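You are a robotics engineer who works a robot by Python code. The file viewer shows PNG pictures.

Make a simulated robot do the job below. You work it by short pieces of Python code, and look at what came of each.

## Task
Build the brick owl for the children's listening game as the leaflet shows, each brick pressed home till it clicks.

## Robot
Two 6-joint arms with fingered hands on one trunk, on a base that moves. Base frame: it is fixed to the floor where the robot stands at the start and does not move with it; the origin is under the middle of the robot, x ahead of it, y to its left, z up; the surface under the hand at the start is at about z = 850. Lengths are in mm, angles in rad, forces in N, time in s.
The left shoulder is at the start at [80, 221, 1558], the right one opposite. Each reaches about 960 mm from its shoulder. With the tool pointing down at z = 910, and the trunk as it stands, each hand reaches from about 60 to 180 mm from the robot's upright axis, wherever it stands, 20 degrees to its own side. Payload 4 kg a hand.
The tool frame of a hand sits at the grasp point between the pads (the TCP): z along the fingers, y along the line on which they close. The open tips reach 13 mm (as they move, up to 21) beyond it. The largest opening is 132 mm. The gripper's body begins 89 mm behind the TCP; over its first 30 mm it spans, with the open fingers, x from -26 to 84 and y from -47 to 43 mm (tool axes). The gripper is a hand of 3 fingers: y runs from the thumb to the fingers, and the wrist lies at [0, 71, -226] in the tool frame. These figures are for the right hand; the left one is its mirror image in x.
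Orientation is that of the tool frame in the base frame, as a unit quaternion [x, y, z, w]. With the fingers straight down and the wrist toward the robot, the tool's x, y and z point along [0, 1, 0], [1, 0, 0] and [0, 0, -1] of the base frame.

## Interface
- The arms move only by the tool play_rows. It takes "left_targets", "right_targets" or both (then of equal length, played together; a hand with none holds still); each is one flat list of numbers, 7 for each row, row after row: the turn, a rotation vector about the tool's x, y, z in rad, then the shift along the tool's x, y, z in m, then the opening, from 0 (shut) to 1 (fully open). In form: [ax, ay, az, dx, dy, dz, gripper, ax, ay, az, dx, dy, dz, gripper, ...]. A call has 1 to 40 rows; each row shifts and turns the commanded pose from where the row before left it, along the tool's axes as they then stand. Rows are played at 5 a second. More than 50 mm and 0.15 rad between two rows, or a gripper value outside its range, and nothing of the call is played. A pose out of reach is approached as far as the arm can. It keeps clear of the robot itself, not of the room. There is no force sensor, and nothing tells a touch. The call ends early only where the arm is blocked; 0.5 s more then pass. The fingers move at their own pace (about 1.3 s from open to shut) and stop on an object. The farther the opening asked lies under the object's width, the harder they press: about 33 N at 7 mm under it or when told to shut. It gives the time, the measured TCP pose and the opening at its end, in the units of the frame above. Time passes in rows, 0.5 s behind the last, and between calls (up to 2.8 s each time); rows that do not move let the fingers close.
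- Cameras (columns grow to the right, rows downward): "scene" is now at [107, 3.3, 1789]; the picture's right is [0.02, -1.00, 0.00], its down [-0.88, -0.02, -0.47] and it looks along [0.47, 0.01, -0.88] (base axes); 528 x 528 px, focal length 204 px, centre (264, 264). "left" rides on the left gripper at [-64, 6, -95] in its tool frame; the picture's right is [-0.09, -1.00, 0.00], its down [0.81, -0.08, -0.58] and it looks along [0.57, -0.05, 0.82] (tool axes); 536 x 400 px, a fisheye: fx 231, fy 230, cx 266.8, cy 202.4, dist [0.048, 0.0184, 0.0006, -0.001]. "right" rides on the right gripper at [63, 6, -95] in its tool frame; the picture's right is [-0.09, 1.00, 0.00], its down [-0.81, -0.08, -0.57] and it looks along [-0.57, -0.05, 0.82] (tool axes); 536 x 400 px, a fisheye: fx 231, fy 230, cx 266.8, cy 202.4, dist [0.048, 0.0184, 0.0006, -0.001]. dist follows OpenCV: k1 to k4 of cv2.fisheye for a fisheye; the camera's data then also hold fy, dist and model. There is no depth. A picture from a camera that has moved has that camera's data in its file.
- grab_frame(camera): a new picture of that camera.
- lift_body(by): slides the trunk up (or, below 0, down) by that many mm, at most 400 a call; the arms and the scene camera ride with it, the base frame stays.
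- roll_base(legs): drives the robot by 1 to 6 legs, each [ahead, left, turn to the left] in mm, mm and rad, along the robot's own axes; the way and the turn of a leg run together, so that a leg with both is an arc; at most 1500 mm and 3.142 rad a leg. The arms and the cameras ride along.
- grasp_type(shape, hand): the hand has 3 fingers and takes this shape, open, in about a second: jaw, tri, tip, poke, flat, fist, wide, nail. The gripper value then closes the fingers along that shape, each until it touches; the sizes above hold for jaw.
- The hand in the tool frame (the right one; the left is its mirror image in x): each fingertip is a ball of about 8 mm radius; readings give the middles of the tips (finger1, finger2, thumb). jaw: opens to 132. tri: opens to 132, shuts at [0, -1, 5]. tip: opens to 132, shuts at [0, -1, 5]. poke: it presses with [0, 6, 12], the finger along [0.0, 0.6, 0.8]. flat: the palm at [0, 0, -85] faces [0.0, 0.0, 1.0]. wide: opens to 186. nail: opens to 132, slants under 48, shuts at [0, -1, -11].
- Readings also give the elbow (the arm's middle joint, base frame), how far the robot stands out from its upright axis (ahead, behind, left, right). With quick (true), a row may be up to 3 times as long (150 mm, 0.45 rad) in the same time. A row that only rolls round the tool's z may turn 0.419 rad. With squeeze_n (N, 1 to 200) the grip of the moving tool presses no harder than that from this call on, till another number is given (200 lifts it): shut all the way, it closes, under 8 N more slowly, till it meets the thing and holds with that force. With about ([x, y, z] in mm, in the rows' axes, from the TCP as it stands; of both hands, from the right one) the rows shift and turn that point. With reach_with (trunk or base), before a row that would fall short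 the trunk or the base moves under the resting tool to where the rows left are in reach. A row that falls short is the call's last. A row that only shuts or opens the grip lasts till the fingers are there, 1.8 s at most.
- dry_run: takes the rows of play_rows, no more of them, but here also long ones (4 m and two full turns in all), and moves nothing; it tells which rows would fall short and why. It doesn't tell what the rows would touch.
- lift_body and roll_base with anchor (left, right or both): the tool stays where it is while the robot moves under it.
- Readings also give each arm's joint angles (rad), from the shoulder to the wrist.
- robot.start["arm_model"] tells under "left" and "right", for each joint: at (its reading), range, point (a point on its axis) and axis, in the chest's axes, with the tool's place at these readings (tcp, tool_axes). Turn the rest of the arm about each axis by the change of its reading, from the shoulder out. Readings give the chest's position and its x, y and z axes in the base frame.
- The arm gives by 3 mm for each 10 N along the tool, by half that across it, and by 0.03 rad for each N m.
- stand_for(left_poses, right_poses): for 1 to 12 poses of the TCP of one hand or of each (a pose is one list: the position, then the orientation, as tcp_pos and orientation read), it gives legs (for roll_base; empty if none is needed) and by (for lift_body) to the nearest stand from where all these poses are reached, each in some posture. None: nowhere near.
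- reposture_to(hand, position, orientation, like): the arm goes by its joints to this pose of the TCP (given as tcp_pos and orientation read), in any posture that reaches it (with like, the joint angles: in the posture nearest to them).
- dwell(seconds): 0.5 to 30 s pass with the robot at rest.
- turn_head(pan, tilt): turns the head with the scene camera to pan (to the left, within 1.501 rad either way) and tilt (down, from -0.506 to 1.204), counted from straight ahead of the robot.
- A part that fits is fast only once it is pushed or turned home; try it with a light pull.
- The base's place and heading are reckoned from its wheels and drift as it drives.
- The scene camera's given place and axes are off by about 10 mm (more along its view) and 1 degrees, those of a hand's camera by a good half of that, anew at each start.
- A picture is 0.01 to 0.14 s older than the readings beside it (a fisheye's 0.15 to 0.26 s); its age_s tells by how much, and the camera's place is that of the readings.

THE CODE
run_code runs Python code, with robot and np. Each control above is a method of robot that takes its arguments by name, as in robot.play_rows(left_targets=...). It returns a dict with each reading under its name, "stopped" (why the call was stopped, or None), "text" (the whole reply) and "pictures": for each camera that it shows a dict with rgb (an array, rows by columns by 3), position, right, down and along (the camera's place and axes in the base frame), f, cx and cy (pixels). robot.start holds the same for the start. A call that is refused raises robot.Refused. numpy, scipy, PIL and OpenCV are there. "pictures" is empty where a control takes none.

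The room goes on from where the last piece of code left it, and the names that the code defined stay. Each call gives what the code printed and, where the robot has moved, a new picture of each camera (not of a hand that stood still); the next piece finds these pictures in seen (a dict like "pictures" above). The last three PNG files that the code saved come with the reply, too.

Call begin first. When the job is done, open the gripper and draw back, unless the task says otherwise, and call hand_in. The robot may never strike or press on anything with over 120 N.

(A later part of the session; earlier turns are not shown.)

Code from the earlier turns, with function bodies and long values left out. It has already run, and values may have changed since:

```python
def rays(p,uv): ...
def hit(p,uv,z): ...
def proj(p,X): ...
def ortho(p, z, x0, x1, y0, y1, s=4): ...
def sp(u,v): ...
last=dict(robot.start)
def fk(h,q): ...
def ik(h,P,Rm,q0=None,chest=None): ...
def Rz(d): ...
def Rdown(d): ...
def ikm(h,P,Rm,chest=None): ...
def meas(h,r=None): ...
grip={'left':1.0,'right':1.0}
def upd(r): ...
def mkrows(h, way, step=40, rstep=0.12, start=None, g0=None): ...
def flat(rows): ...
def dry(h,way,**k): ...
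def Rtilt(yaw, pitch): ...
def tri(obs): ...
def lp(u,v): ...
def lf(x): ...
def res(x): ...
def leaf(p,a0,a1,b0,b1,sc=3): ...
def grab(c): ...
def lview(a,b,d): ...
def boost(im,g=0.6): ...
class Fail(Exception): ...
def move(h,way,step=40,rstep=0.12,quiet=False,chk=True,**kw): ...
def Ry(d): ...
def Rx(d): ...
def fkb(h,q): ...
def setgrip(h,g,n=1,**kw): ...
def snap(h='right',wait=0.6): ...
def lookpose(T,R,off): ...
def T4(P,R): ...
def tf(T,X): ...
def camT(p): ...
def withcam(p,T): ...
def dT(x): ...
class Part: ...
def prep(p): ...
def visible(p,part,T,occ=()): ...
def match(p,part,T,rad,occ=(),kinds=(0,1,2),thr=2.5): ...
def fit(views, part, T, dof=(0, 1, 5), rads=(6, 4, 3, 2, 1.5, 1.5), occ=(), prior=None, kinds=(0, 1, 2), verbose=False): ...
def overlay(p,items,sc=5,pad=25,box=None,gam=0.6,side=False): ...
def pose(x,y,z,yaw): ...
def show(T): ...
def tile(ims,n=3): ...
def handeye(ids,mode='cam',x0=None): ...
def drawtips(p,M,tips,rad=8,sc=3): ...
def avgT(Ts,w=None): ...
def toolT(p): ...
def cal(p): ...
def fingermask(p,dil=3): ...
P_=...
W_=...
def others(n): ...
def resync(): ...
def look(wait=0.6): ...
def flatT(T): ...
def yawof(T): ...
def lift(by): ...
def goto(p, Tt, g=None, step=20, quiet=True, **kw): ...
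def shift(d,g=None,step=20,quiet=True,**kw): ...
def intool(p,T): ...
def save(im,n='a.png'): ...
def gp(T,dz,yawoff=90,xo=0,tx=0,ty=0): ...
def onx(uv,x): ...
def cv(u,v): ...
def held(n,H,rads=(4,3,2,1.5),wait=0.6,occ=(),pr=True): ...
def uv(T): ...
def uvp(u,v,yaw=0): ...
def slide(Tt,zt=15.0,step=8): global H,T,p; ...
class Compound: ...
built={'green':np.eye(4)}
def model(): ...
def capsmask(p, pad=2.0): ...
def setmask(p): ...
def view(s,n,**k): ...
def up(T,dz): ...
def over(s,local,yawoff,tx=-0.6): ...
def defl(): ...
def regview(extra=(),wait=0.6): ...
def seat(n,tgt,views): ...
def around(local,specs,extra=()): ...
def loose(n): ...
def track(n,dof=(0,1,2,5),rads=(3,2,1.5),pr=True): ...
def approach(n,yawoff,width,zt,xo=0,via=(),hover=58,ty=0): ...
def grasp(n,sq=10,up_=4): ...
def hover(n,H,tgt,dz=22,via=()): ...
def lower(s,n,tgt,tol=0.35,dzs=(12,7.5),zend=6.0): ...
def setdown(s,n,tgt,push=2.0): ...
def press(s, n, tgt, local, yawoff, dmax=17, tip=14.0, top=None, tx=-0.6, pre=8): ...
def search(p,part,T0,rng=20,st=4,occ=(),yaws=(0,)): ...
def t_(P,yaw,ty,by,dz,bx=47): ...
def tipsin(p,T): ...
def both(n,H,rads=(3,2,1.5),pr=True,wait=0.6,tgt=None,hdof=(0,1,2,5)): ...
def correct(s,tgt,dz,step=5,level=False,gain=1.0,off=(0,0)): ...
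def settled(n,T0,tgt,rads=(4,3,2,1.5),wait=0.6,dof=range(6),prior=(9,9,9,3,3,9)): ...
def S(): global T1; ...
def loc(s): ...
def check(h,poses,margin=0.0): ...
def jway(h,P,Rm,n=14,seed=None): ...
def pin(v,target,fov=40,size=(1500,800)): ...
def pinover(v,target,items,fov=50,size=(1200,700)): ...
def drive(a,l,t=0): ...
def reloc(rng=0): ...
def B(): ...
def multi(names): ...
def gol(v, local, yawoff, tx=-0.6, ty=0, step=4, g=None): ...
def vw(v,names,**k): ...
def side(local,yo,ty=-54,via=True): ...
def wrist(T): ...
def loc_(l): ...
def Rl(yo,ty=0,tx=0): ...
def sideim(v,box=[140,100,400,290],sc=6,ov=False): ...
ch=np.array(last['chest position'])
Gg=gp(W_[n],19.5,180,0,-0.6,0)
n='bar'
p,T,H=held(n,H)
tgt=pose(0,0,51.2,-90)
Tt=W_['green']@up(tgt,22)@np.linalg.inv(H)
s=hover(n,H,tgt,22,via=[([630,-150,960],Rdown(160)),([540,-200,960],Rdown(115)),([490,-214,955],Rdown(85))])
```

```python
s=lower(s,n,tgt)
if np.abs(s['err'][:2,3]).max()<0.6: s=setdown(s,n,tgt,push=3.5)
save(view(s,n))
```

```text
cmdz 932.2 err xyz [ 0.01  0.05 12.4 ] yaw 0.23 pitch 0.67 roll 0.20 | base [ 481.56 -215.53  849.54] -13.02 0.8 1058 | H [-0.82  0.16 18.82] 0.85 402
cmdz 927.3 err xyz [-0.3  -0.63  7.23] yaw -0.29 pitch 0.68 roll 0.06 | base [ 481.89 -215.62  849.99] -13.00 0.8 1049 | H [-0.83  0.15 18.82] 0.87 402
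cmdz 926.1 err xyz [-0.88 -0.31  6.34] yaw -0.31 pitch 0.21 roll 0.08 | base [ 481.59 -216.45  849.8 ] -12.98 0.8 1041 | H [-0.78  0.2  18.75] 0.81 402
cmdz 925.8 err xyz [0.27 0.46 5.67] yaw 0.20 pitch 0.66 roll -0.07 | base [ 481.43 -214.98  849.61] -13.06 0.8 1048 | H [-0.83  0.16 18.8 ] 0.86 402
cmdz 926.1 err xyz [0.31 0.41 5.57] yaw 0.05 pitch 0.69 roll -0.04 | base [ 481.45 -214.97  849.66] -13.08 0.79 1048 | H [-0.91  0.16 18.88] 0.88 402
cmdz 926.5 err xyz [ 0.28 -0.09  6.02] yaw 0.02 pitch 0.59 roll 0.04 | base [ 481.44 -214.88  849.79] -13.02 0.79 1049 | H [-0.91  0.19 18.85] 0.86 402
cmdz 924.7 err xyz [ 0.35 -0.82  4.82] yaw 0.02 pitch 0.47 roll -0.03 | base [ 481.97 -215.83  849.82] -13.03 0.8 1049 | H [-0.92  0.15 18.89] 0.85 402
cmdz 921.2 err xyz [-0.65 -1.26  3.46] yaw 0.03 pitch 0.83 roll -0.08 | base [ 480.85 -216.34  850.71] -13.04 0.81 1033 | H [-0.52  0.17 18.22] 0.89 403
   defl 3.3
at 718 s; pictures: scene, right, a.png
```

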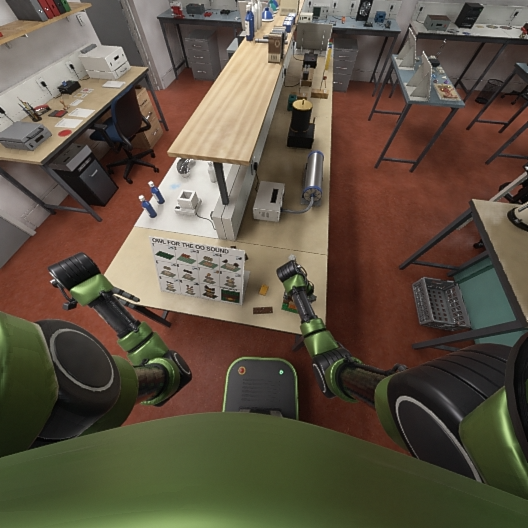

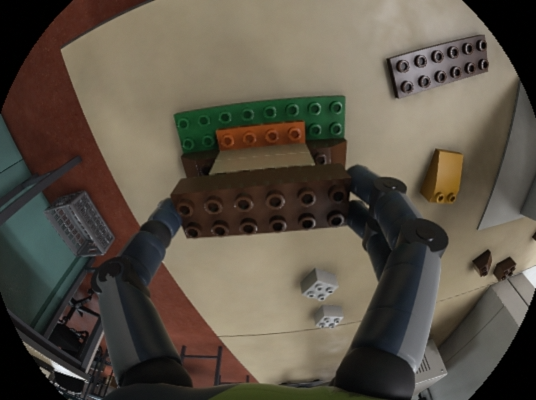

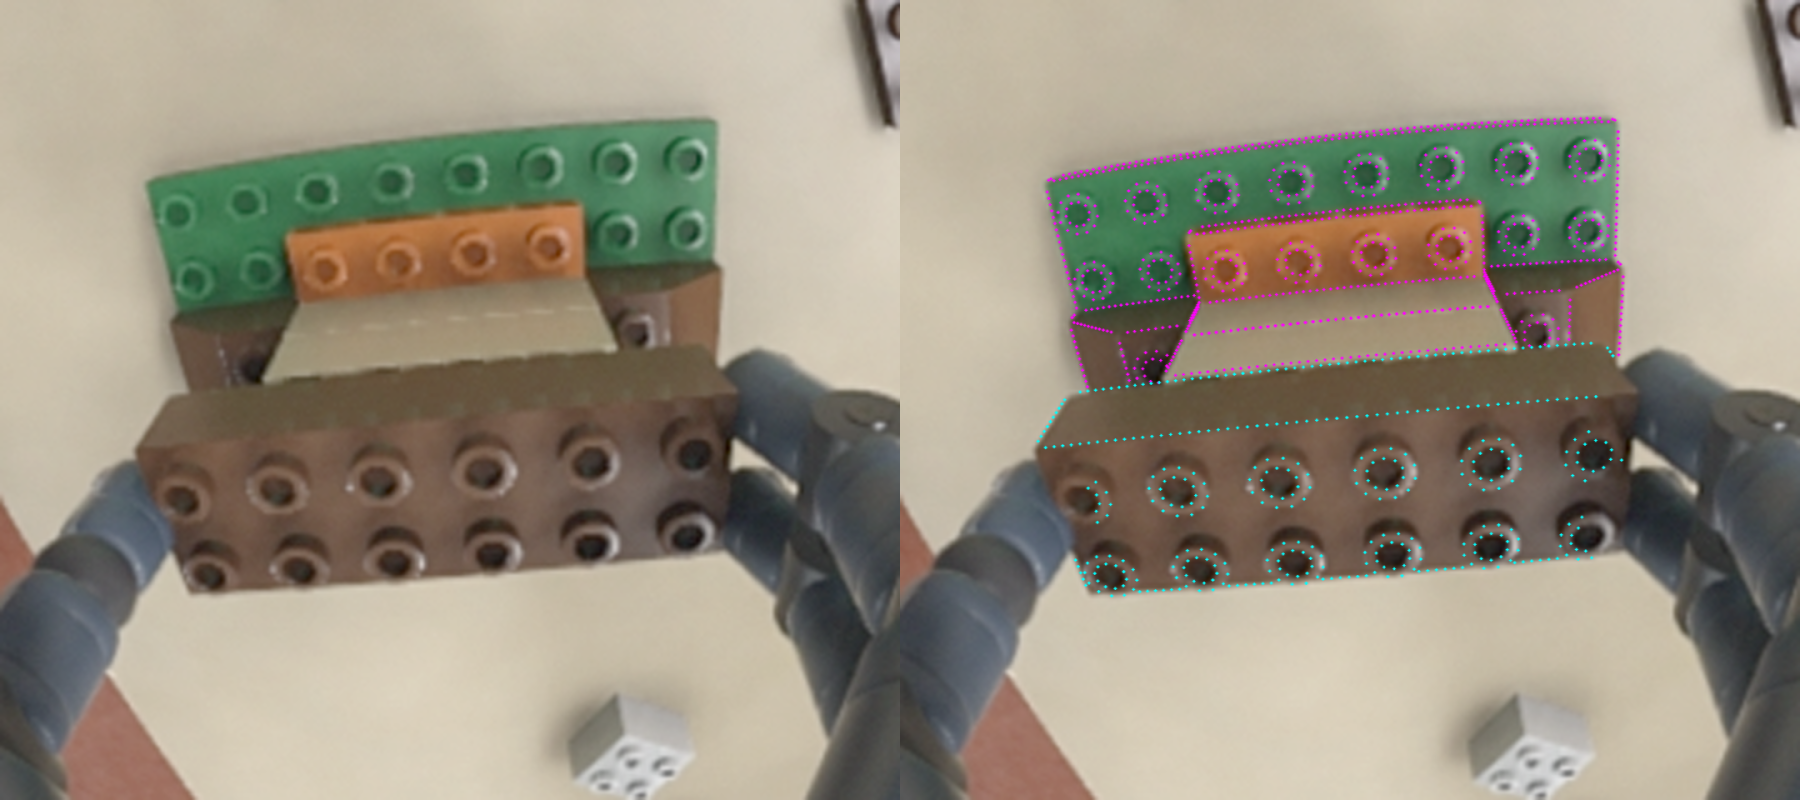

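```python
shift([0,0,3.5],step=1.5); s=both(n,s['H'],tgt=tgt); print(defl())
for k in range(5):
    correct(s,tgt,5.0,step=2,gain=0.6); s=both(n,s['H'],tgt=tgt)
    if np.abs(s['err'][:2,3]).max()<0.4: break
for k in range(4):
    e=s['err'][:2,3]*0.5; d=W_['green'][:3,:3]@np.r_[-e,-1.2]
    shift(d,step=2); s=both(n,s['H'],tgt=tgt); print('  defl %.1f'%defl())
save(view(s,n))
```

```text
cmdz 924.7 err xyz [-0.49 -1.74  4.78] yaw 0.03 pitch 0.81 roll 0.04 | base [ 481.61 -215.32  849.94] -13.05 0.8 1039 | H [-0.79  0.13 18.74] 0.8 402
-0.09887597361148437
cmdz 924.9 err xyz [ 0.14 -0.8   4.3 ] yaw 0.01 pitch 0.31 roll 0.01 | base [ 481.79 -216.    850.17] -13.00 0.79 1040 | H [-0.94  0.12 18.9 ] 0.83 403
cmdz 925.6 err xyz [-0.68  1.    5.56] yaw 0.00 pitch 0.20 roll -0.05 | base [ 481.61 -216.01  850.33] -13.01 0.78 1038 | H [-0.91  0.11 18.87] 0.83 403
cmdz 925.1 err xyz [-0.45  0.63  4.99] yaw 0.00 pitch 0.60 roll -0.03 | base [ 481.09 -216.02  850.12] -12.99 0.8 1039 | H [-0.82  0.13 18.77] 0.82 402
cmdz 925.1 err xyz [0.84 0.55 5.28] yaw 0.04 pitch 0.71 roll -0.08 | base [ 481.51 -216.16  850.21] -13.04 0.8 1048 | H [-0.94  0.1  18.88] 0.85 402
cmdz 924.8 err xyz [0.72 0.09 4.71] yaw 0.01 pitch 0.45 roll 0.01 | base [ 481.45 -215.94  849.33] -13.00 0.79 1049 | H [-0.96  0.11 18.9 ] 0.84 402
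cmdz 923.6 err xyz [-0.57  0.34  3.75] yaw 0.10 pitch 0.91 roll -0.01 | base [ 481.32 -215.8   850.1 ] -13.04 0.79 1036 | H [-0.41  0.18 18.3 ] 0.83 402
  defl 0.4
cmdz 922.4 err xyz [ 0.92 -0.11  2.58] yaw -0.34 pitch 0.64 roll -0.08 | base [ 480.98 -215.57  849.32] -12.85 0.79 1040 | H [-0.93  0.31 18.64] 0.84 413
  defl -0.9
cmdz 921.2 err xyz [ 0.55 -0.27  2.58] yaw -0.35 pitch 0.17 roll -0.09 | base [ 481.01 -215.55  849.29] -12.80 0.78 1039 | H [-0.95  0.05 18.58] 0.83 403
  defl 0.0
cmdz 920.0 err xyz [ 0.71 -0.14  2.48] yaw -0.33 pitch 0.49 roll -0.17 | base [ 481.08 -215.38  850.35] -12.78 0.79 1039 | H [-0.94  0.05 18.23] 0.83 402
  defl 2.7
at 730 s; pictures: scene, a.png
```

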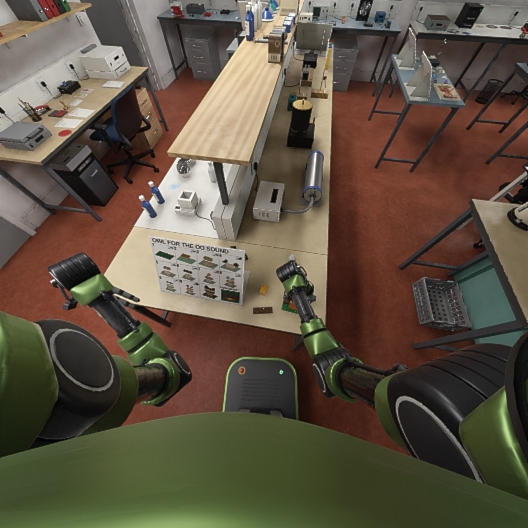

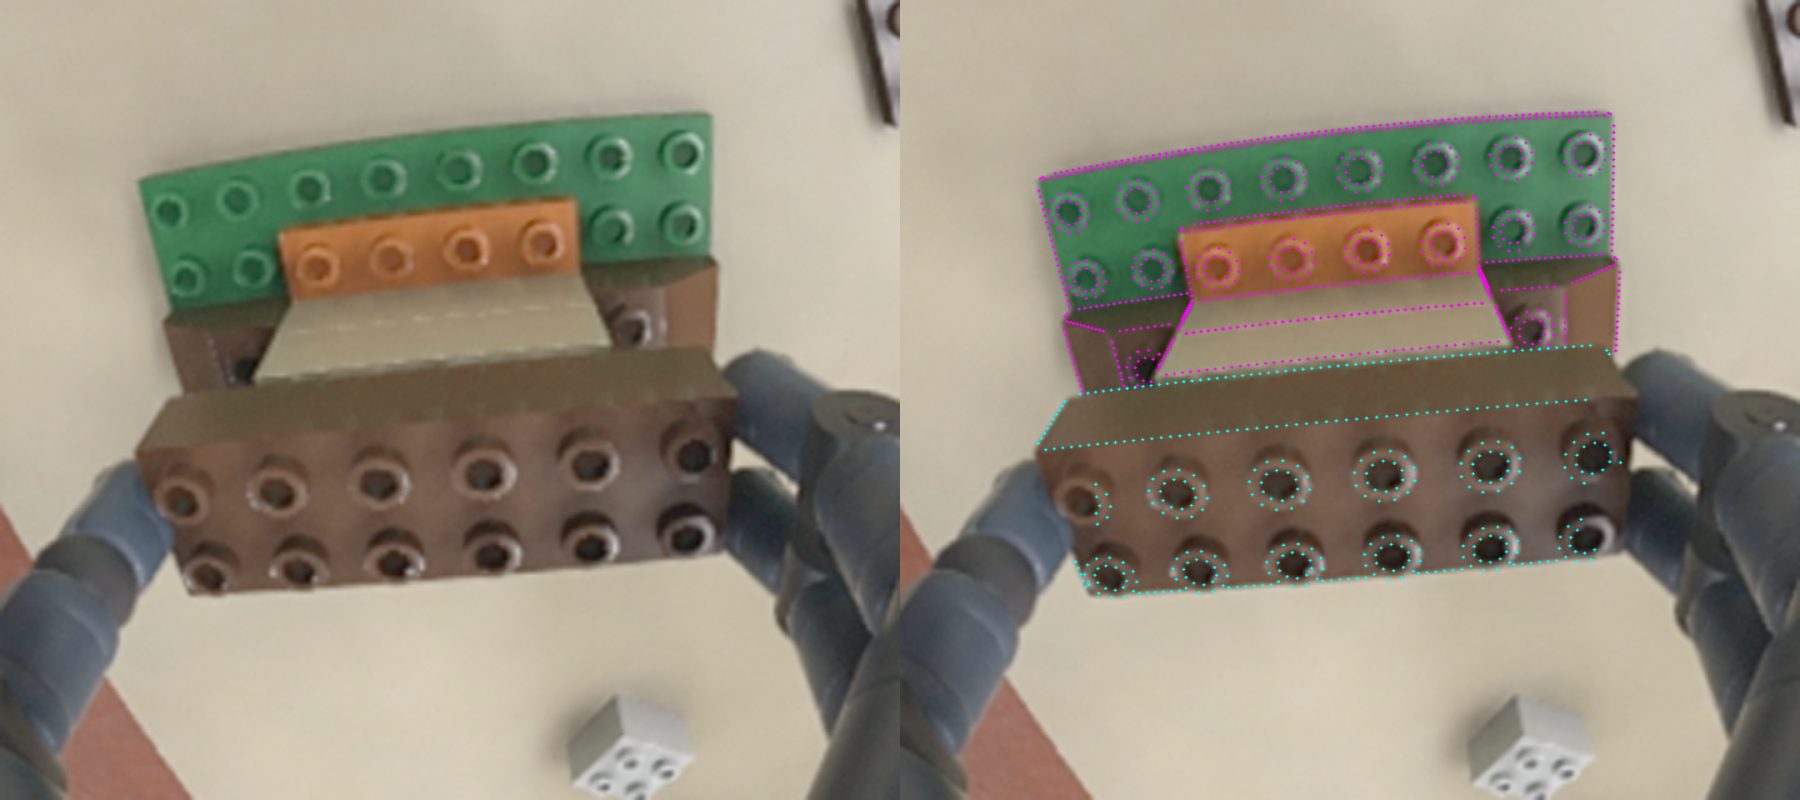

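```python
shift([0,0,2.0],step=1.0)
setgrip('right',107/132)
s=settled(n,s['rel'],tgt)
goto(s['p'],over(s,[0,0,108],90),step=10)
setgrip('right',22/132,squeeze_n=200)
s=settled(n,s['rel'],tgt)
s,ims=press(s,n,tgt,(0,0),90,dmax=17,pre=7)
save(tile(ims,2))
```

```text
cmdz 922.0 err xyz [ 0.82 -0.08  2.69] yaw -0.14 pitch -0.18 roll 0.19 | base [ 480.67 -215.36  851.08] -12.68 0.79 | H [-1.23  0.11 17.98] 0.86 475
cmdz 958.1 err xyz [ 1.1  -0.08  2.44] yaw -0.13 pitch 0.29 roll 0.19 | base [ 480.17 -216.3   849.59] -12.77 0.8 | H [-0.27  0.3  53.62] 0.87 358
cmdz 949.2 err xyz [ 1.02 -0.12  2.23] yaw -0.24 pitch 1.01 roll 0.01 | base [ 480.83 -215.73  849.82] -12.78 0.81 | H [ 0.31 -1.7  45.43] 0.8 337
cmdz 943.7 err xyz [ 1.17 -0.13  2.23] yaw -0.19 pitch 0.73 roll 0.07 | base [ 480.72 -215.64  849.17] -12.76 0.8 | H [-0.57  0.13 39.95] 0.79 306
cmdz 938.7 err xyz [ 0.97 -0.18  2.31] yaw -0.20 pitch 1.41 roll 0.27 | base [ 479.88 -215.5   849.9 ] -12.75 0.79 | H [-0.13 -0.96 37.09] 0.78 284
    defl 1.7
cmdz 935.2 err xyz [ 1.06 -0.14  2.04] yaw -0.09 pitch 1.55 roll -0.06 | base [ 481.16 -215.57  850.82] -12.76 0.79 | H [ 0.05 -1.27 36.91] 0.79 282
    defl 5.8 [481.0, -214.3, 941.0]
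cmdz 931.7 err xyz [ 0.92 -0.17  1.15] yaw -0.11 pitch 2.60 roll -1.01 | base [ 480.72 -217.09  850.26] -12.77 0.79 | H [ 0.59 -1.45 37.09] 0.86 287
    defl 9.4 [481.7, -215.9, 941.1]
cmdz 928.2 err xyz [ 0.97 -0.1  -1.04] yaw -0.19 pitch 1.05 roll 0.08 | base [ 480.02 -214.83  849.3 ] -12.64 0.78 | H [ 0.01 -2.05 36.74] 0.86 247
    defl 7.6 [481.3, -212.9, 935.8]
cmdz 924.7 err xyz [ 0.86 -0.15 -1.03] yaw -0.16 pitch 1.46 roll 0.08 | base [ 480.47 -215.34  849.47] -12.63 0.79 | H [ 0.15 -1.35 37.41] 0.87 239
    defl 11.7 [481.1, -213.7, 936.4]
cmdz 921.2 err xyz [ 1.13 -0.11 -1.1 ] yaw -0.14 pitch 1.41 roll 0.13 | base [ 481.29 -215.95  849.28] -12.63 0.81 | H [ 0.15 -1.85 36.98] 0.84 238
    defl 14.9 [481.3, -213.4, 936.1]
cmdz 919.1 err xyz [ 0.83 -0.14 -1.07] yaw -0.22 pitch 1.26 roll 0.01 | base [ 480.58 -215.18  849.34] -12.64 0.78 | H [ 0.21 -1.69 37.1 ] 0.86 237
    defl 17.0 [481.2, -213.4, 936.1]
at 754 s; pictures: scene, right, a.png
```

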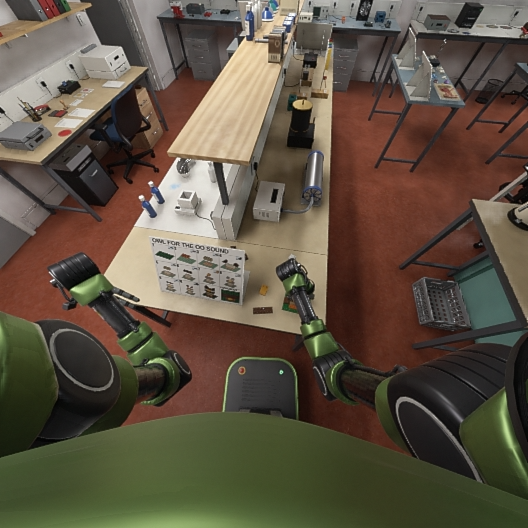

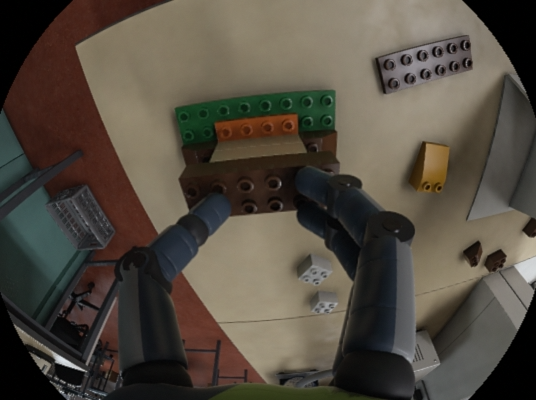

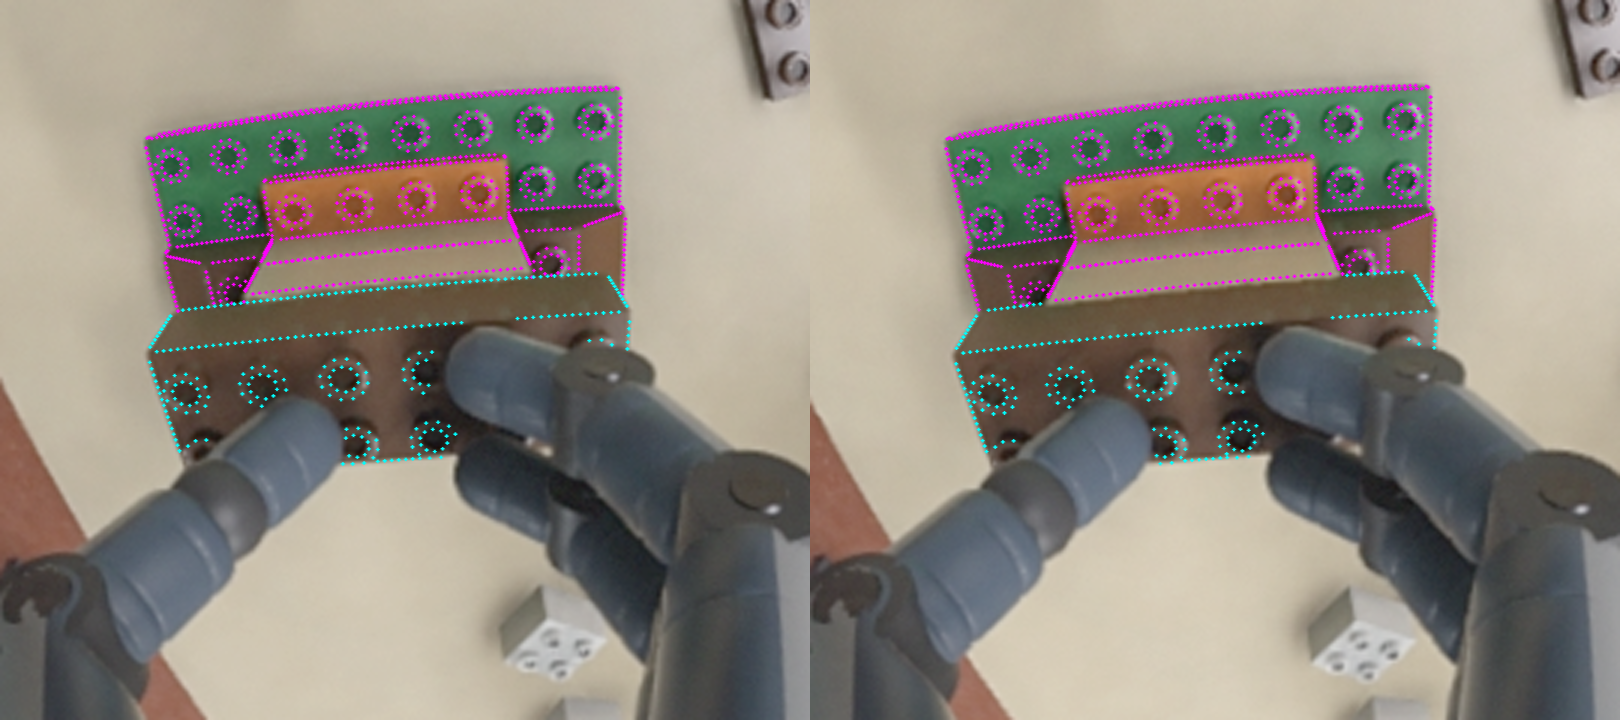

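```python
Wg=W_['green'].copy()
way=[(loc_([-5,0,118]),Rl(92,-15)),(loc_([-10,0,135]),Rl(92,-30))]
move('right',way,step=15,rstep=0.08)
upd(robot.grasp_type(shape='wide',hand='right')); grip['right']=1.0
cur={'bar':tgt}
v=side([-5,0,66],90)
for k,T0 in (('tanA',built['tanA']),('tanB',built['tanB']),('bar',tgt)):
    T,i=fit([v],P_[k],T0,dof=(0,1,2),rads=(3,2,1.5),occ=[(P_[j],built[j]) for j in built if j!=k]); print(k,T[:3,3]-T0[:3,3],i['inl'])
save(sideim(v,box=[130,60,410,290]),'a.png')
save(overlay(v,[(model(),np.eye(4)),(P_['bar'],tgt)],sc=6,box=[130,60,410,290]),'b.png')
```

```text
right t 756.5 pos [ 471.2 -214.5  984.1] err [ 0.37 -1.51 -0.24] rot err(deg) [ 0.16  0.07 -0.12] w 21.6
0.2 [-125.73   15.24   65.26] [-0.738, -0.241, 0.0, 1.449, -1.068, -1.562, -0.031]
tanA [11.55  2.12 -4.51] 0.31
tanB [-4.2   1.85  0.38] 0.19
bar [ 0.72  1.4  -0.44] 0.51
at 760 s; pictures: scene, right, a.png, b.png
```

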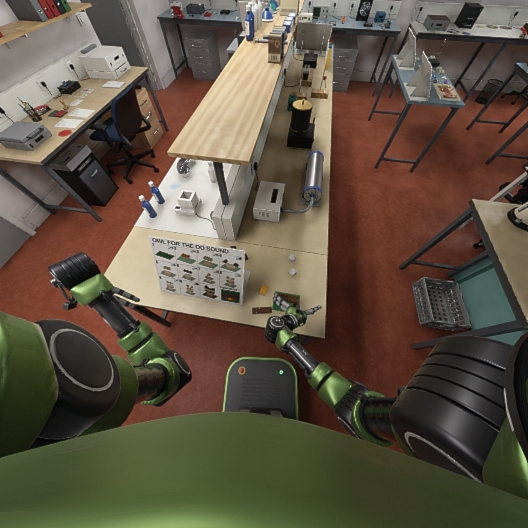

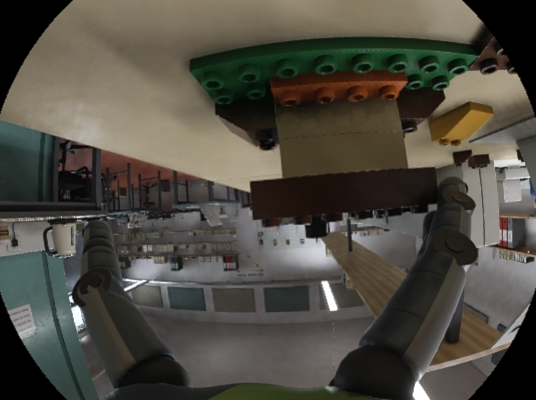

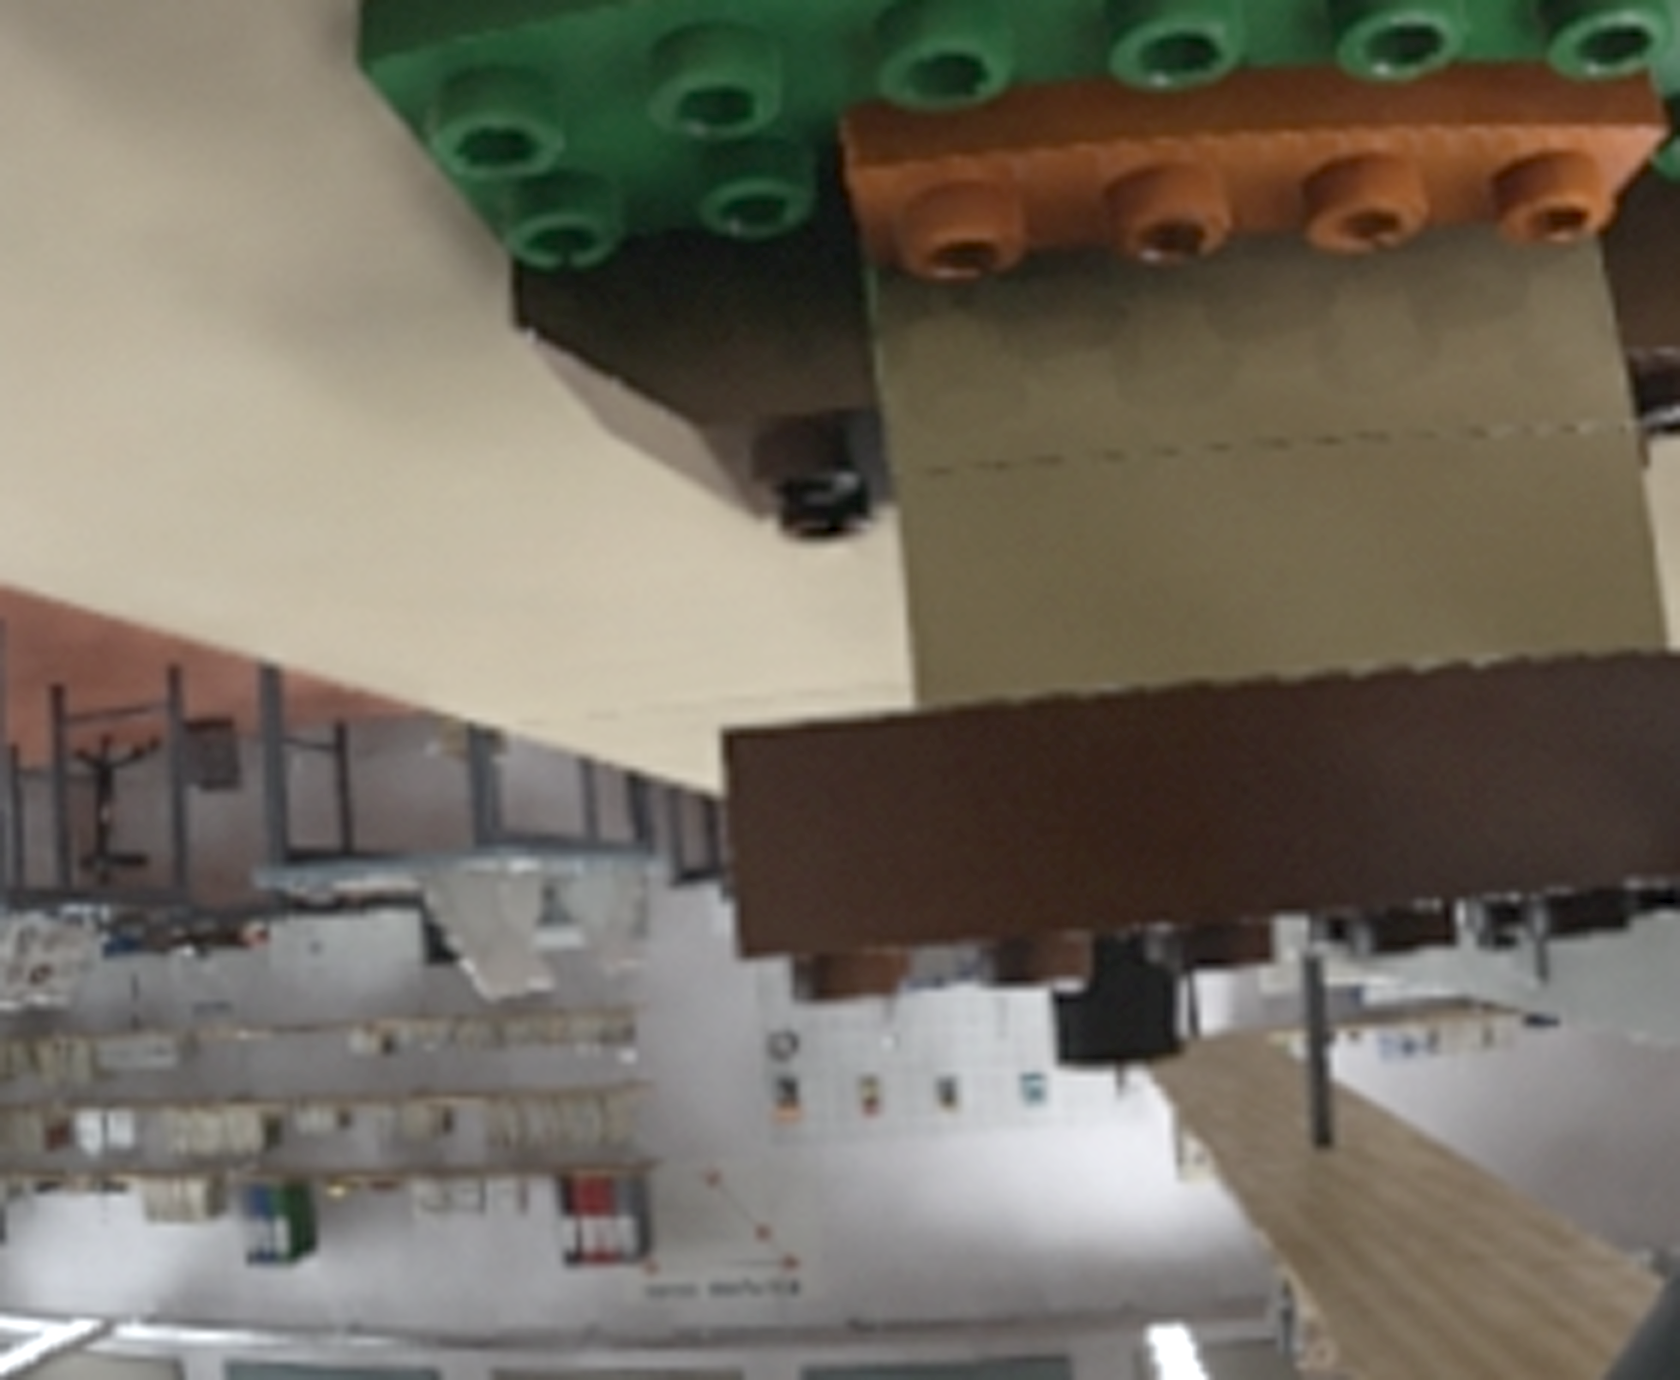

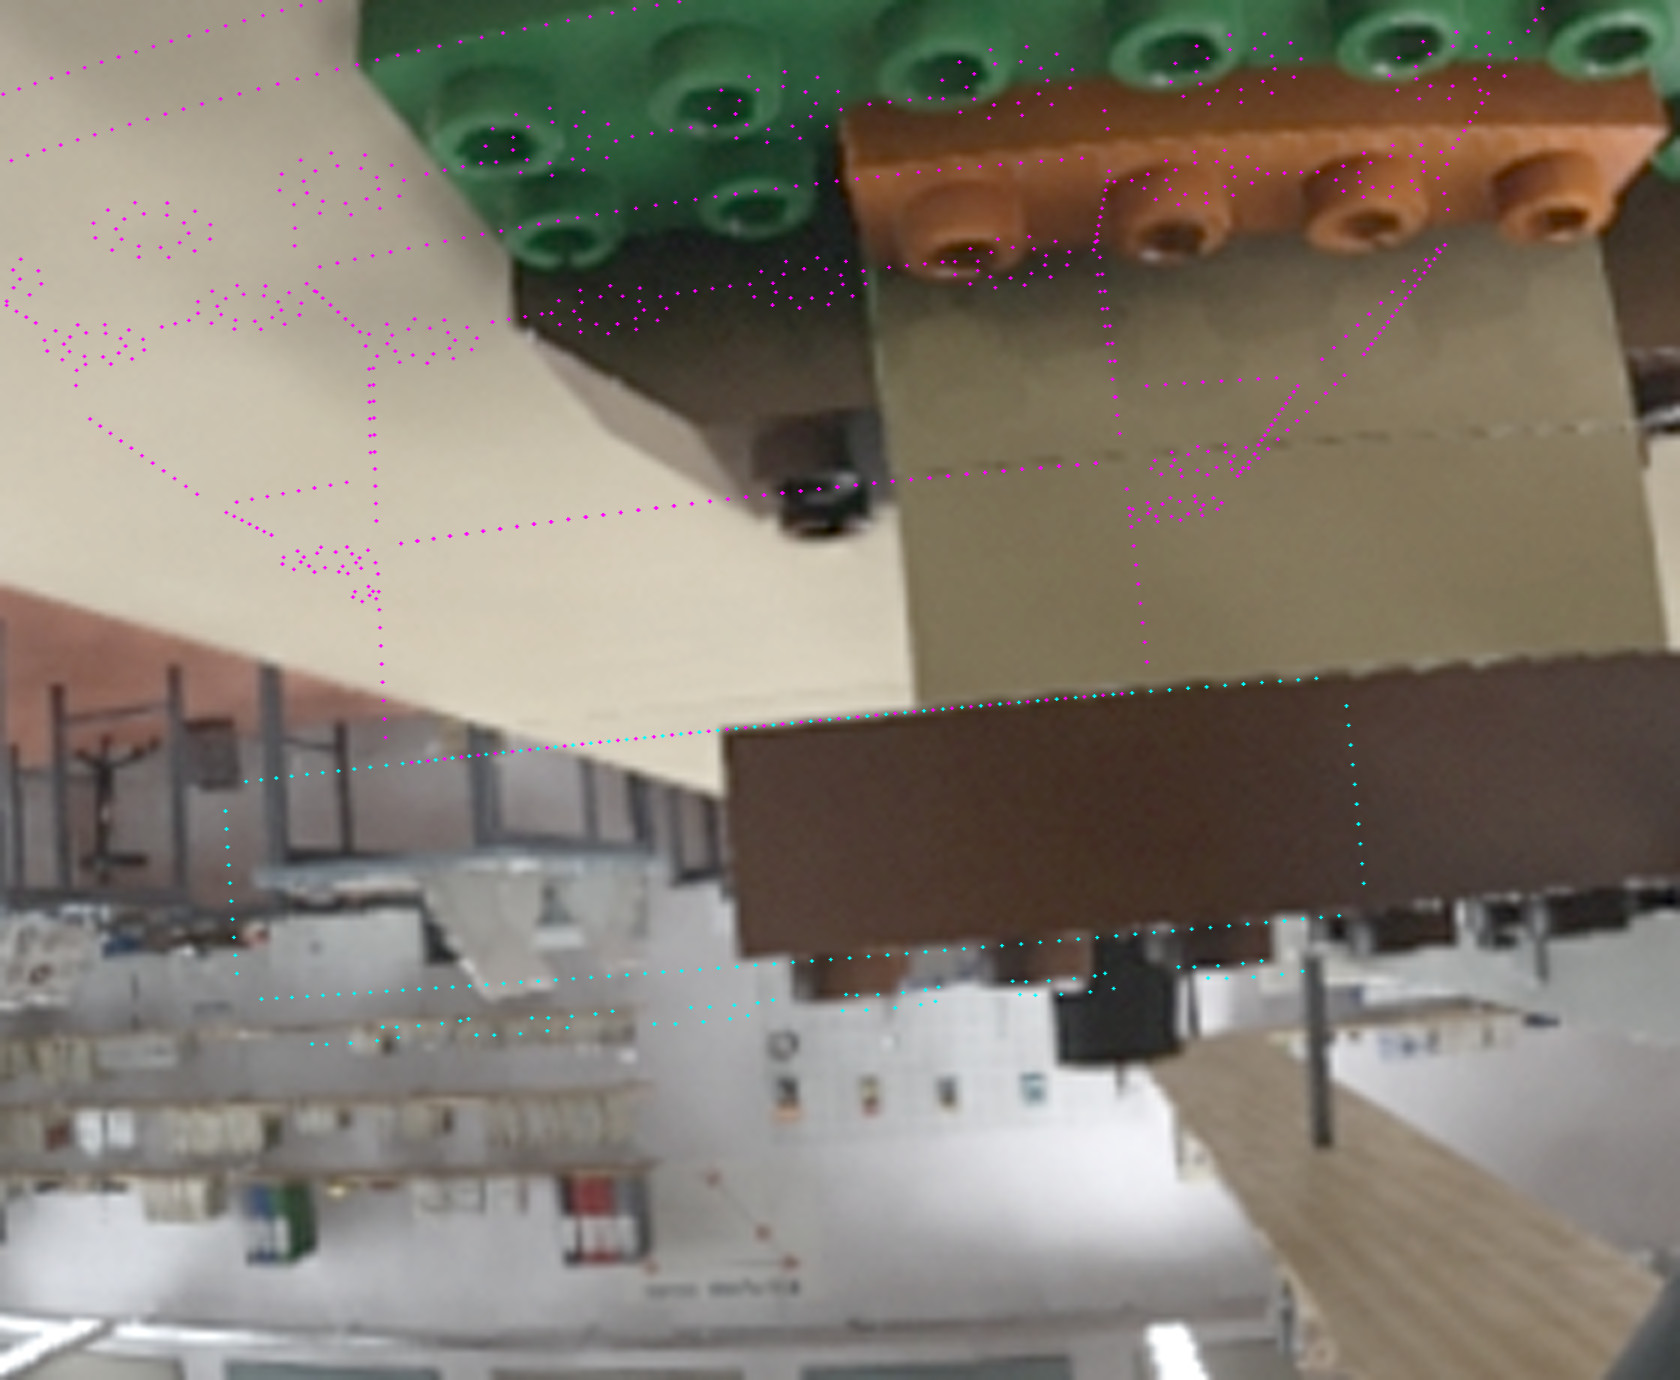

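```python
W_['green']=Wg.copy(); built['bar']=tgt; cur={}
M=model()
for k in range(2):
    p=look(1.5)
    best=max([search(p,M,Wg@pose(0,dy,0,0),rng=8,yaws=(-4,0,4)) for dy in (32,46)],key=lambda x:x[1]) if k==0 else (fit([p],M,T,dof=(0,1,2,5),rads=(3,2,1.5))[0],0)
    T=best[0]; print(show(T),best[1],'rel',show(np.linalg.inv(Wg)@T))
print(last['right_fingertips'], last['right_gripper_width'], tf(np.linalg.inv(T)@p['tool'],np.array(last['right_fingertips'])))
print({k:v for k,v in last.items() if k not in('text',)})
save(overlay(p,[(M,T)],sc=4))
```

```text
xyz [ 485.31 -172.09  849.85] yaw -8.44 pitch 0.00 roll 0.00 0.64 rel xyz [-4.82 43.08  0.52] yaw 4.20 pitch 0.00 roll 0.00
xyz [ 485.25 -172.18  849.87] yaw -8.45 pitch 0.00 roll 0.00 0 rel xyz [-4.86 42.97  0.54] yaw 4.19 pitch 0.00 roll 0.00
[[11.7, 103.0, -12.1], [-12.5, 100.4, -12.0], [-0.2, -100.4, -12.9]] 183.8 [[ -11.84   61.09   63.82]
 [   2.31   57.43   83.28]
 [ -20.3  -142.25   73.66]]
{'stopped': None, 'time_s': 763.0, 'left_tcp_pos': [386.0, 463.9, 1154.2], 'left_orientation': [0.991, -0.132, 0.002, -0.004], 'left_gripper_width': 183.8, 'left_shape': 'wide', 'left_fingertips': [[-11.4, 100.8, -11.5], [12.3, 101.1, -12.2], [0.0, -101.7, -13.6]], 'left_joint angles': [0.764, -0.012, 0.0, 2.229, -0.344, -1.585, -2.71], 'left_elbow': [151.3, 188.6, 1204.9], 'right_tcp_pos': [475.9, -215.4, 915.7], 'right_orientation': [0.099, 0.886, -0.049, 0.45], 'right_gripper_width': 183.8, 'right_shape': 'wide', 'right_fingertips': [[11.7, 103.0, -12.1], [-12.5, 100.4, -12.0], [-0.2, -100.4, -12.9]], 'right_joint angles': [-0.738, -0.241, 0.0, 1.449, -1.068, -1.562, -0.031], 'right_elbow': [83.4, -313.9, 1205.8], 'trunk travel left (down, up)': [-832.0, 8.0], 'robot x, y, heading': [44.3, -54.2, -0.008], 'stands out':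 [463.0, 290.0, 633.0, 335.0], 'chest position': [46.3, -53.0, 1579.0], 'chest axes': [[1.0, -0.0067, -0.0011], [0.0067, 1.0, -0.0006], [0.0011, 0.0006, 1.0]], 'head pan, tilt': [0.021, 1.082], 'pictures': {'scene': {'position': array([ 107. ,    3.3, 1789. ]), 'right': array([ 0.02, -1.  ,  0.  ]), 'down': array([-0.88, -0.02, -0.47]), 'along': array([ 0.47,  0.01, -0.88]), 'f': 203.6, 'cx': 264.0, 'cy': 264.0, 'age_s': 0.125, 'rgb': array([[[193, 187, 184],
        [193, 187, 183],
        [194, 189, 184],
        ...,
        [110, 110, 107],
        [100, 100,  97],
        [ 95,  94,  92]],

       [[193, 188, 185],
        [193, 188, 185],
        [192, 188, 184],
        ...,
        [111, 111, 109],
        [105, 104, 102],
        [102, 101, 100]],

       [[191, 187, 183],
        [192, 187, 184],
        [192, 187, 184],
        ...,
        [117, 117, 114],
        [118, 118, 116],
        [107, 107, 105]],

       ...,

       [[ 80,  99,  56],
        [ 80,  99,  57],
        [ 81,  99,  57],
        ...,
        [ 55,  69,  37],
        [ 53,  68,  37],
        [ 54,  69,  38]],

       [[ 83, 101,  58],
        [ 83, 101,  58],
        [ 82, 101,  58],
        ...,
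        [ 54,  68,  36],
        [ 54,  69,  37],
        [ 53,  69,  38]],

       [[ 83, 102,  59],
        [ 83, 102,  59],
        [ 86, 104,  61],
        ...,
        [ 55,  69,  37],
        [ 55,  69,  37],
        [ 54,  70,  38]]], shape=(528, 528, 3), dtype=uint8)}, 'right': {'position': array([ 606. , -156.2, 1038.3]), 'right': array([ 1.  , -0.09, -0.  ]), 'down': array([-0.07, -0.81,  0.58]), 'along': array([-0.05, -0.57, -0.82]), 'f': 231.0, 'cx': 266.8, 'cy': 202.4, 'fy': 230.0, 'dist': array([ 0.05,  0.02,  0.  , -0.  ]), 'model': 'fisheye', 'age_s': 0.17, 'rgb': array([[[0, 0, 0],
        [0, 0, 0],
        [0, 0, 1],
        ...,
        [0, 0, 0],
        [0, 0, 0],
        [1, 0, 0]],

       [[0, 1, 1],
        [0, 1, 0],
        [0, 0, 0],
        ...,
        [0, 0, 0],
        [0, 0, 0],
        [0, 0, 0]],

       [[0, 1, 0],
        [1, 1, 1],
        [1, 1, 1],
        ...,
        [0, 0, 0],
        [0, 0, 0],
        [0, 1, 1]],

       ...,

       [[0, 0, 0],
        [0, 0, 0],
        [0, 0, 0],
        ...,
        [0, 0, 0],
        [0, 0, 0],
        [0, 0, 0]],

       [[0, 1, 0],
        [0, 0, 0],
        [0, 1, 0],
        ...,
        [1, 1, 0],
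        [0, 0, 0],
        [0, 0, 0]],

       [[0, 1, 0],
        [0, 0, 0],
        [1, 1, 0],
        ...,
        [0, 0, 0],
        [0, 0, 0],
        [0, 0, 0]]], shape=(400, 536, 3), dtype=uint8)}, 'left': {'position': array([ 449.3,  531. , 1036.9]), 'right': array([-1.  , -0.09,  0.  ]), 'down': array([-0.07,  0.82,  0.57]), 'along': array([-0.06,  0.57, -0.82]), 'f': 231.0, 'cx': 266.8, 'cy': 202.4, 'fy': 230.0, 'dist': array([ 0.05,  0.02,  0.  , -0.  ]), 'model': 'fisheye', 'age_s': 0.214, 'rgb': array([[[0, 0, 0],
        [0, 0, 0],
        [0, 0, 0],
        ...,
        [1, 0, 0],
        [0, 0, 0],
        [0, 0, 0]],

       [[0, 0, 0],
        [0, 0, 0],
        [0, 1, 0],
        ...,
        [0, 0, 0],
        [0, 0, 0],
        [0, 0, 0]],

       [[0, 0, 0],
        [0, 0, 0],
        [0, 0, 0],
        ...,
        [0, 0, 0],
        [0, 0, 0],
        [0, 0, 0]],

       ...,

       [[0, 1, 0],
        [0, 0, 0],
        [1, 0, 1],
        ...,
        [0, 0, 0],
        [0, 0, 0],
        [1, 0, 1]],

       [[1, 2, 1],
        [0, 0, 0],
        [1, 0, 1],
        ...,
        [0, 0, 0],
        [0, 0, 0],
        [0, 0, 0]],

       [[0, 1, 0],
        [0, 0, 0],
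        [0, 0, 1],
        ...,
        [0, 1, 0],
        [0, 1, 0],
        [0, 0, 0]]], shape=(400, 536, 3), dtype=uint8)}}, 'arm_model': {'left': {'at': [0.71367, 0.58364, 0.0, 0.81193, -0.46321, -1.92143, -0.75625], 'range': [[-1.8675, 1.8675], [-1.15192, 2.16421], [0.0, 0.0], [0.03491, 2.56563], [-2.86234, 2.86234], [-2.00713, 2.00713], [-3.00197, 3.00197]], 'point': [[74.8, 219.2, 104.2], [75.1, 219.3, 0.6], [122.3, 259.9, -93.1], [256.2, 375.5, -290.7], [332.8, 441.8, -346.9], [506.1, 591.7, -386.7], [461.4, 591.8, -440.6]], 'axis': [[-0.0031, -0.001, 1.0], [0.6546, -0.756, 0.0013], [0.0, 0.0, 0.0], [0.6546, -0.756, 0.0013], [-0.7449, -0.6447, 0.1715], [0.528, -0.7269, -0.439], [0.6388, -0.0006, 0.7694]], 'slides': [False, False, False, False, False, False, False], 'tcp': [436.5, 591.9, -612.7], 'tool_axes': [[-0.0002, 1.0, 0.001], [1.0, 0.0002, 0.0052], [0.0052, 0.001, -1.0]]}, 'right': {'at': [0.0, 0.67911, 0.0, 0.64577, 0.0, -2.02109, 0.0], 'range': [[-1.8675, 1.8675], [-1.15192, 2.16421], [0.0, 0.0], [0.03491, 2.56563], [-2.86234, 2.86234], [-2.00713, 2.00713], [-3.00197, 3.00197]], 'point': [[74.8, -222.5, 103.8], [75.1, -222.4, 0.2], [146.1, -222.3, -87.2], [341.1, -222.1, -267.0], [438.2, -222.1, -330.1], [663.9, -222.0, -386.0], [619.2, -222.0, -439.9]], 'axis': [[0.0031, 0.001, -1.0], [0.0, -1.0, -0.001], [0.0, 0.0, 0.0], [0.0, -1.0, -0.001], [0.9707, 0.0002, -0.2404], [0.0, -1.0, -0.0009], [-0.6389, 0.0007, -0.7693]], 'slides': [False, False, False, False, False, False, False], 'tcp': [594.4, -221.8, -612.0], 'tool_axes': [[0.0, 1.0, 0.0009], [1.0, 0.0, 0.0051], [0.0051, 0.0009, -1.0]]}}, "left joints allow a turn about the tool's z of": [0.175, -0.873], 'taken': '', 'right hand out of reach, approached as far as the arm can': "row 7 (row 7: the arm can't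 take that pose from this posture; short by 8.0 mm and 0.0 rad)", "right joints allow a turn about the tool's z of": [3.142, -2.269]}
at 763 s; pictures: scene, a.png
```

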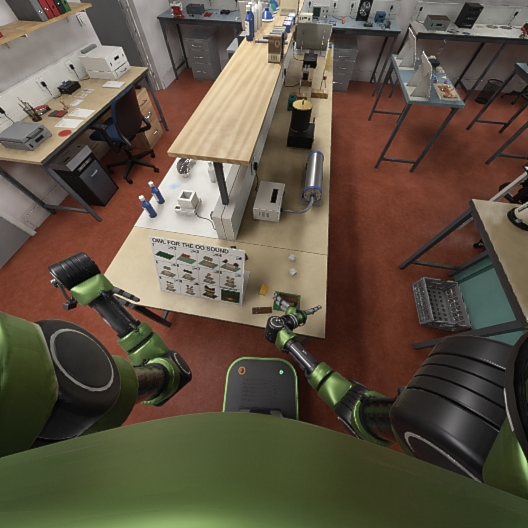

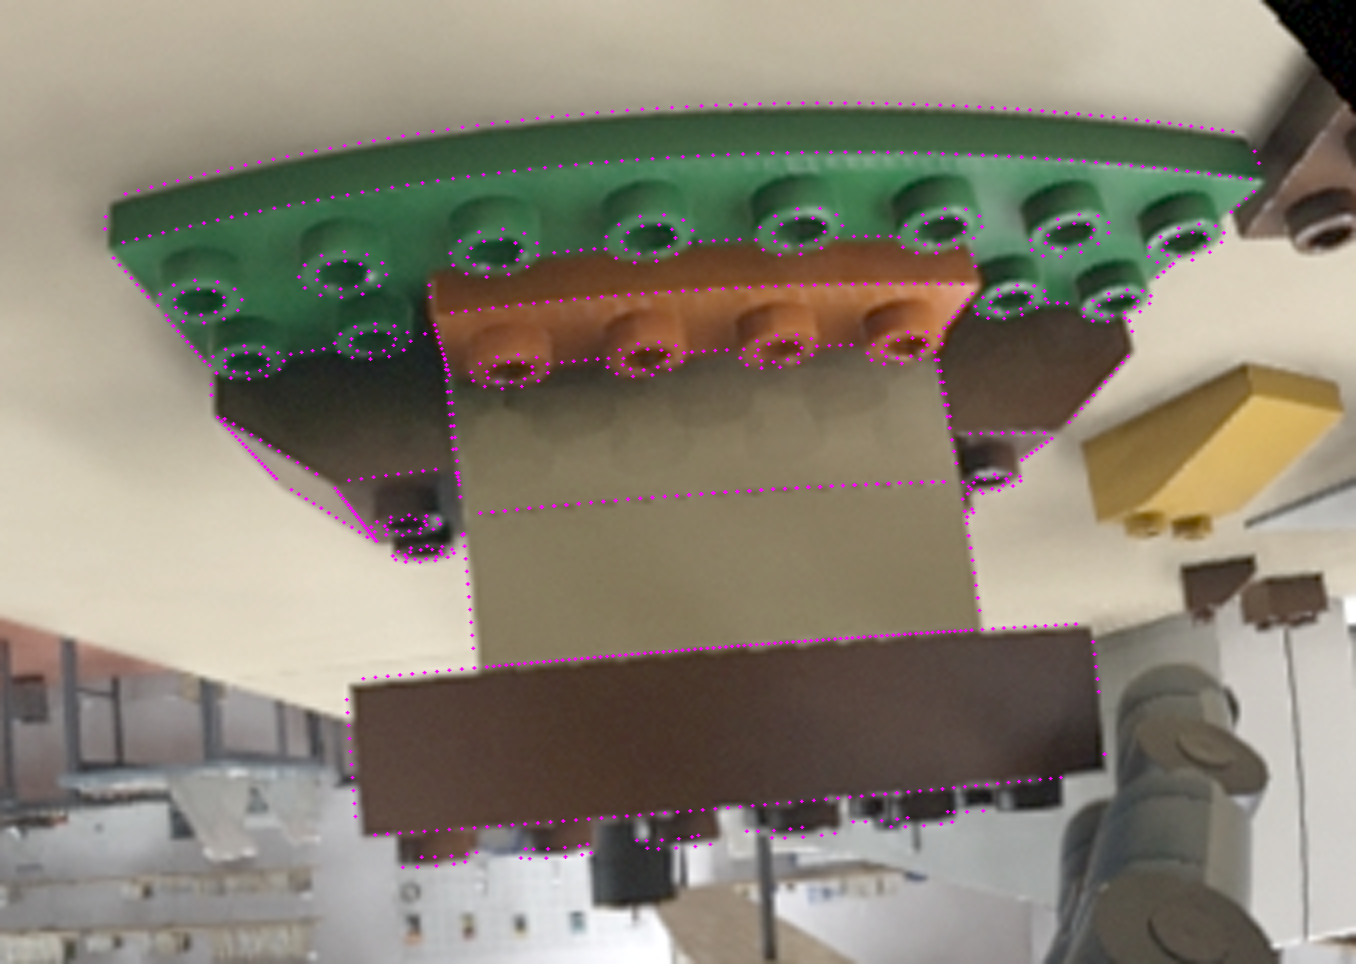

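```python
W_['green']=flatT(T)
shift([0,30,0],step=10)
move('right',[(loc_([-15,-5,130]),Rl(92,-45)),(loc_([-15,-5,190]),Rl(100,-40))],step=15,rstep=0.08)
p=look(); T2,i=fit([p],M,W_['green'],dof=(0,1,2,5),rads=(5,4,3,2,1.5)); print(show(T2),i['inl'])
r=upd(robot.grasp_type(shape='jaw',hand='right')); print(r['time_s'],r['right_fingertips'])
r=setgrip('right',22/132); print(r['time_s'],r['right_fingertips'])
r=upd(robot.grasp_type(shape='wide',hand='right')); grip['right']=1.0; print(r['time_s'],r['right_fingertips'],r['right_tcp_pos'])
r=upd(robot.play_rows(right_targets=[0,0,0,0,0,0.001,1.0])); print(r['time_s'],r['right_fingertips'],r['right_tcp_pos'])
r=upd(robot.play_rows(right_targets=[0,0,0,0,0,-0.001,1.0])); print(r['time_s'],r['right_fingertips'],r['right_tcp_pos'])
print(r['text'])
```

```text
right t 766.3 pos [ 468.6 -176.2 1040.1] err [-1.07 -1.27  0.23] rot err(deg) [-0.31  0.12  0.29] w 183.8
xyz [ 486.49 -171.97  850.07] yaw -8.44 pitch 0.00 roll 0.00 0.83
767.8 [[12.3, 75.0, 5.4], [-11.9, 75.6, 4.3], [0.7, -75.9, 4.5]]
770.0 [[12.2, 14.5, 4.4], [-12.4, 15.2, 4.6], [0.2, -14.1, 1.8]]
770.9 [[12.4, 99.8, -11.1], [-12.1, 98.9, -11.2], [0.1, -101.5, -13.4]] [470.4, -174.0, 1041.1]
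771.5 [[12.0, 102.7, -11.5], [-12.4, 102.6, -12.7], [0.5, -103.6, -15.9]] [470.7, -175.2, 1039.4]
772.2 [[12.0, 102.7, -11.5], [-12.4, 102.6, -12.7], [0.5, -103.6, -15.9]] [468.7, -175.1, 1041.4]
time_s: 772.2
left_tcp_pos: [386.4, 462.3, 1153.4]
left_orientation: [0.991, -0.132, 0.002, -0.003]
left_gripper_width: 183.8
left_shape: wide
left_fingertips: [[-11.4, 100.8, -11.5], [12.3, 101.1, -12.2], [0.0, -101.7, -13.6]]
left_joint angles: [0.764, -0.012, 0.0, 2.229, -0.344, -1.587, -2.71]
left_elbow: [151.3, 188.6, 1204.9]
right_tcp_pos: [468.7, -175.1, 1041.4]
right_orientation: [-0.014, 0.939, 0.004, 0.343]
right_gripper_width: 185.7
right_shape: wide
right_fingertips: [[12.0, 102.7, -11.5], [-12.4, 102.6, -12.7], [0.5, -103.6, -15.9]]
right_joint angles: [-0.709, -0.328, 0.0, 2.012, -0.951, -1.651, -0.735]
right_elbow: [58.1, -331.2, 1212.5]
right joints allow a turn about the tool's z of: [4.014, -1.745]
trunk travel left (down, up): [-832.0, 8.0]
robot x, y, heading: [44.3, -54.2, -0.008]
stands out: [436.0, 290.0, 633.0, 348.0]
chest position: [46.2, -53.1, 1579.0]
chest axes: [[1.0, -0.0067, -0.0011], [0.0067, 1.0, -0.0006], [0.0011, 0.0006, 1.0]]
head pan, tilt: [0.021, 1.082]
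at 772 s; pictures: scene, right
```

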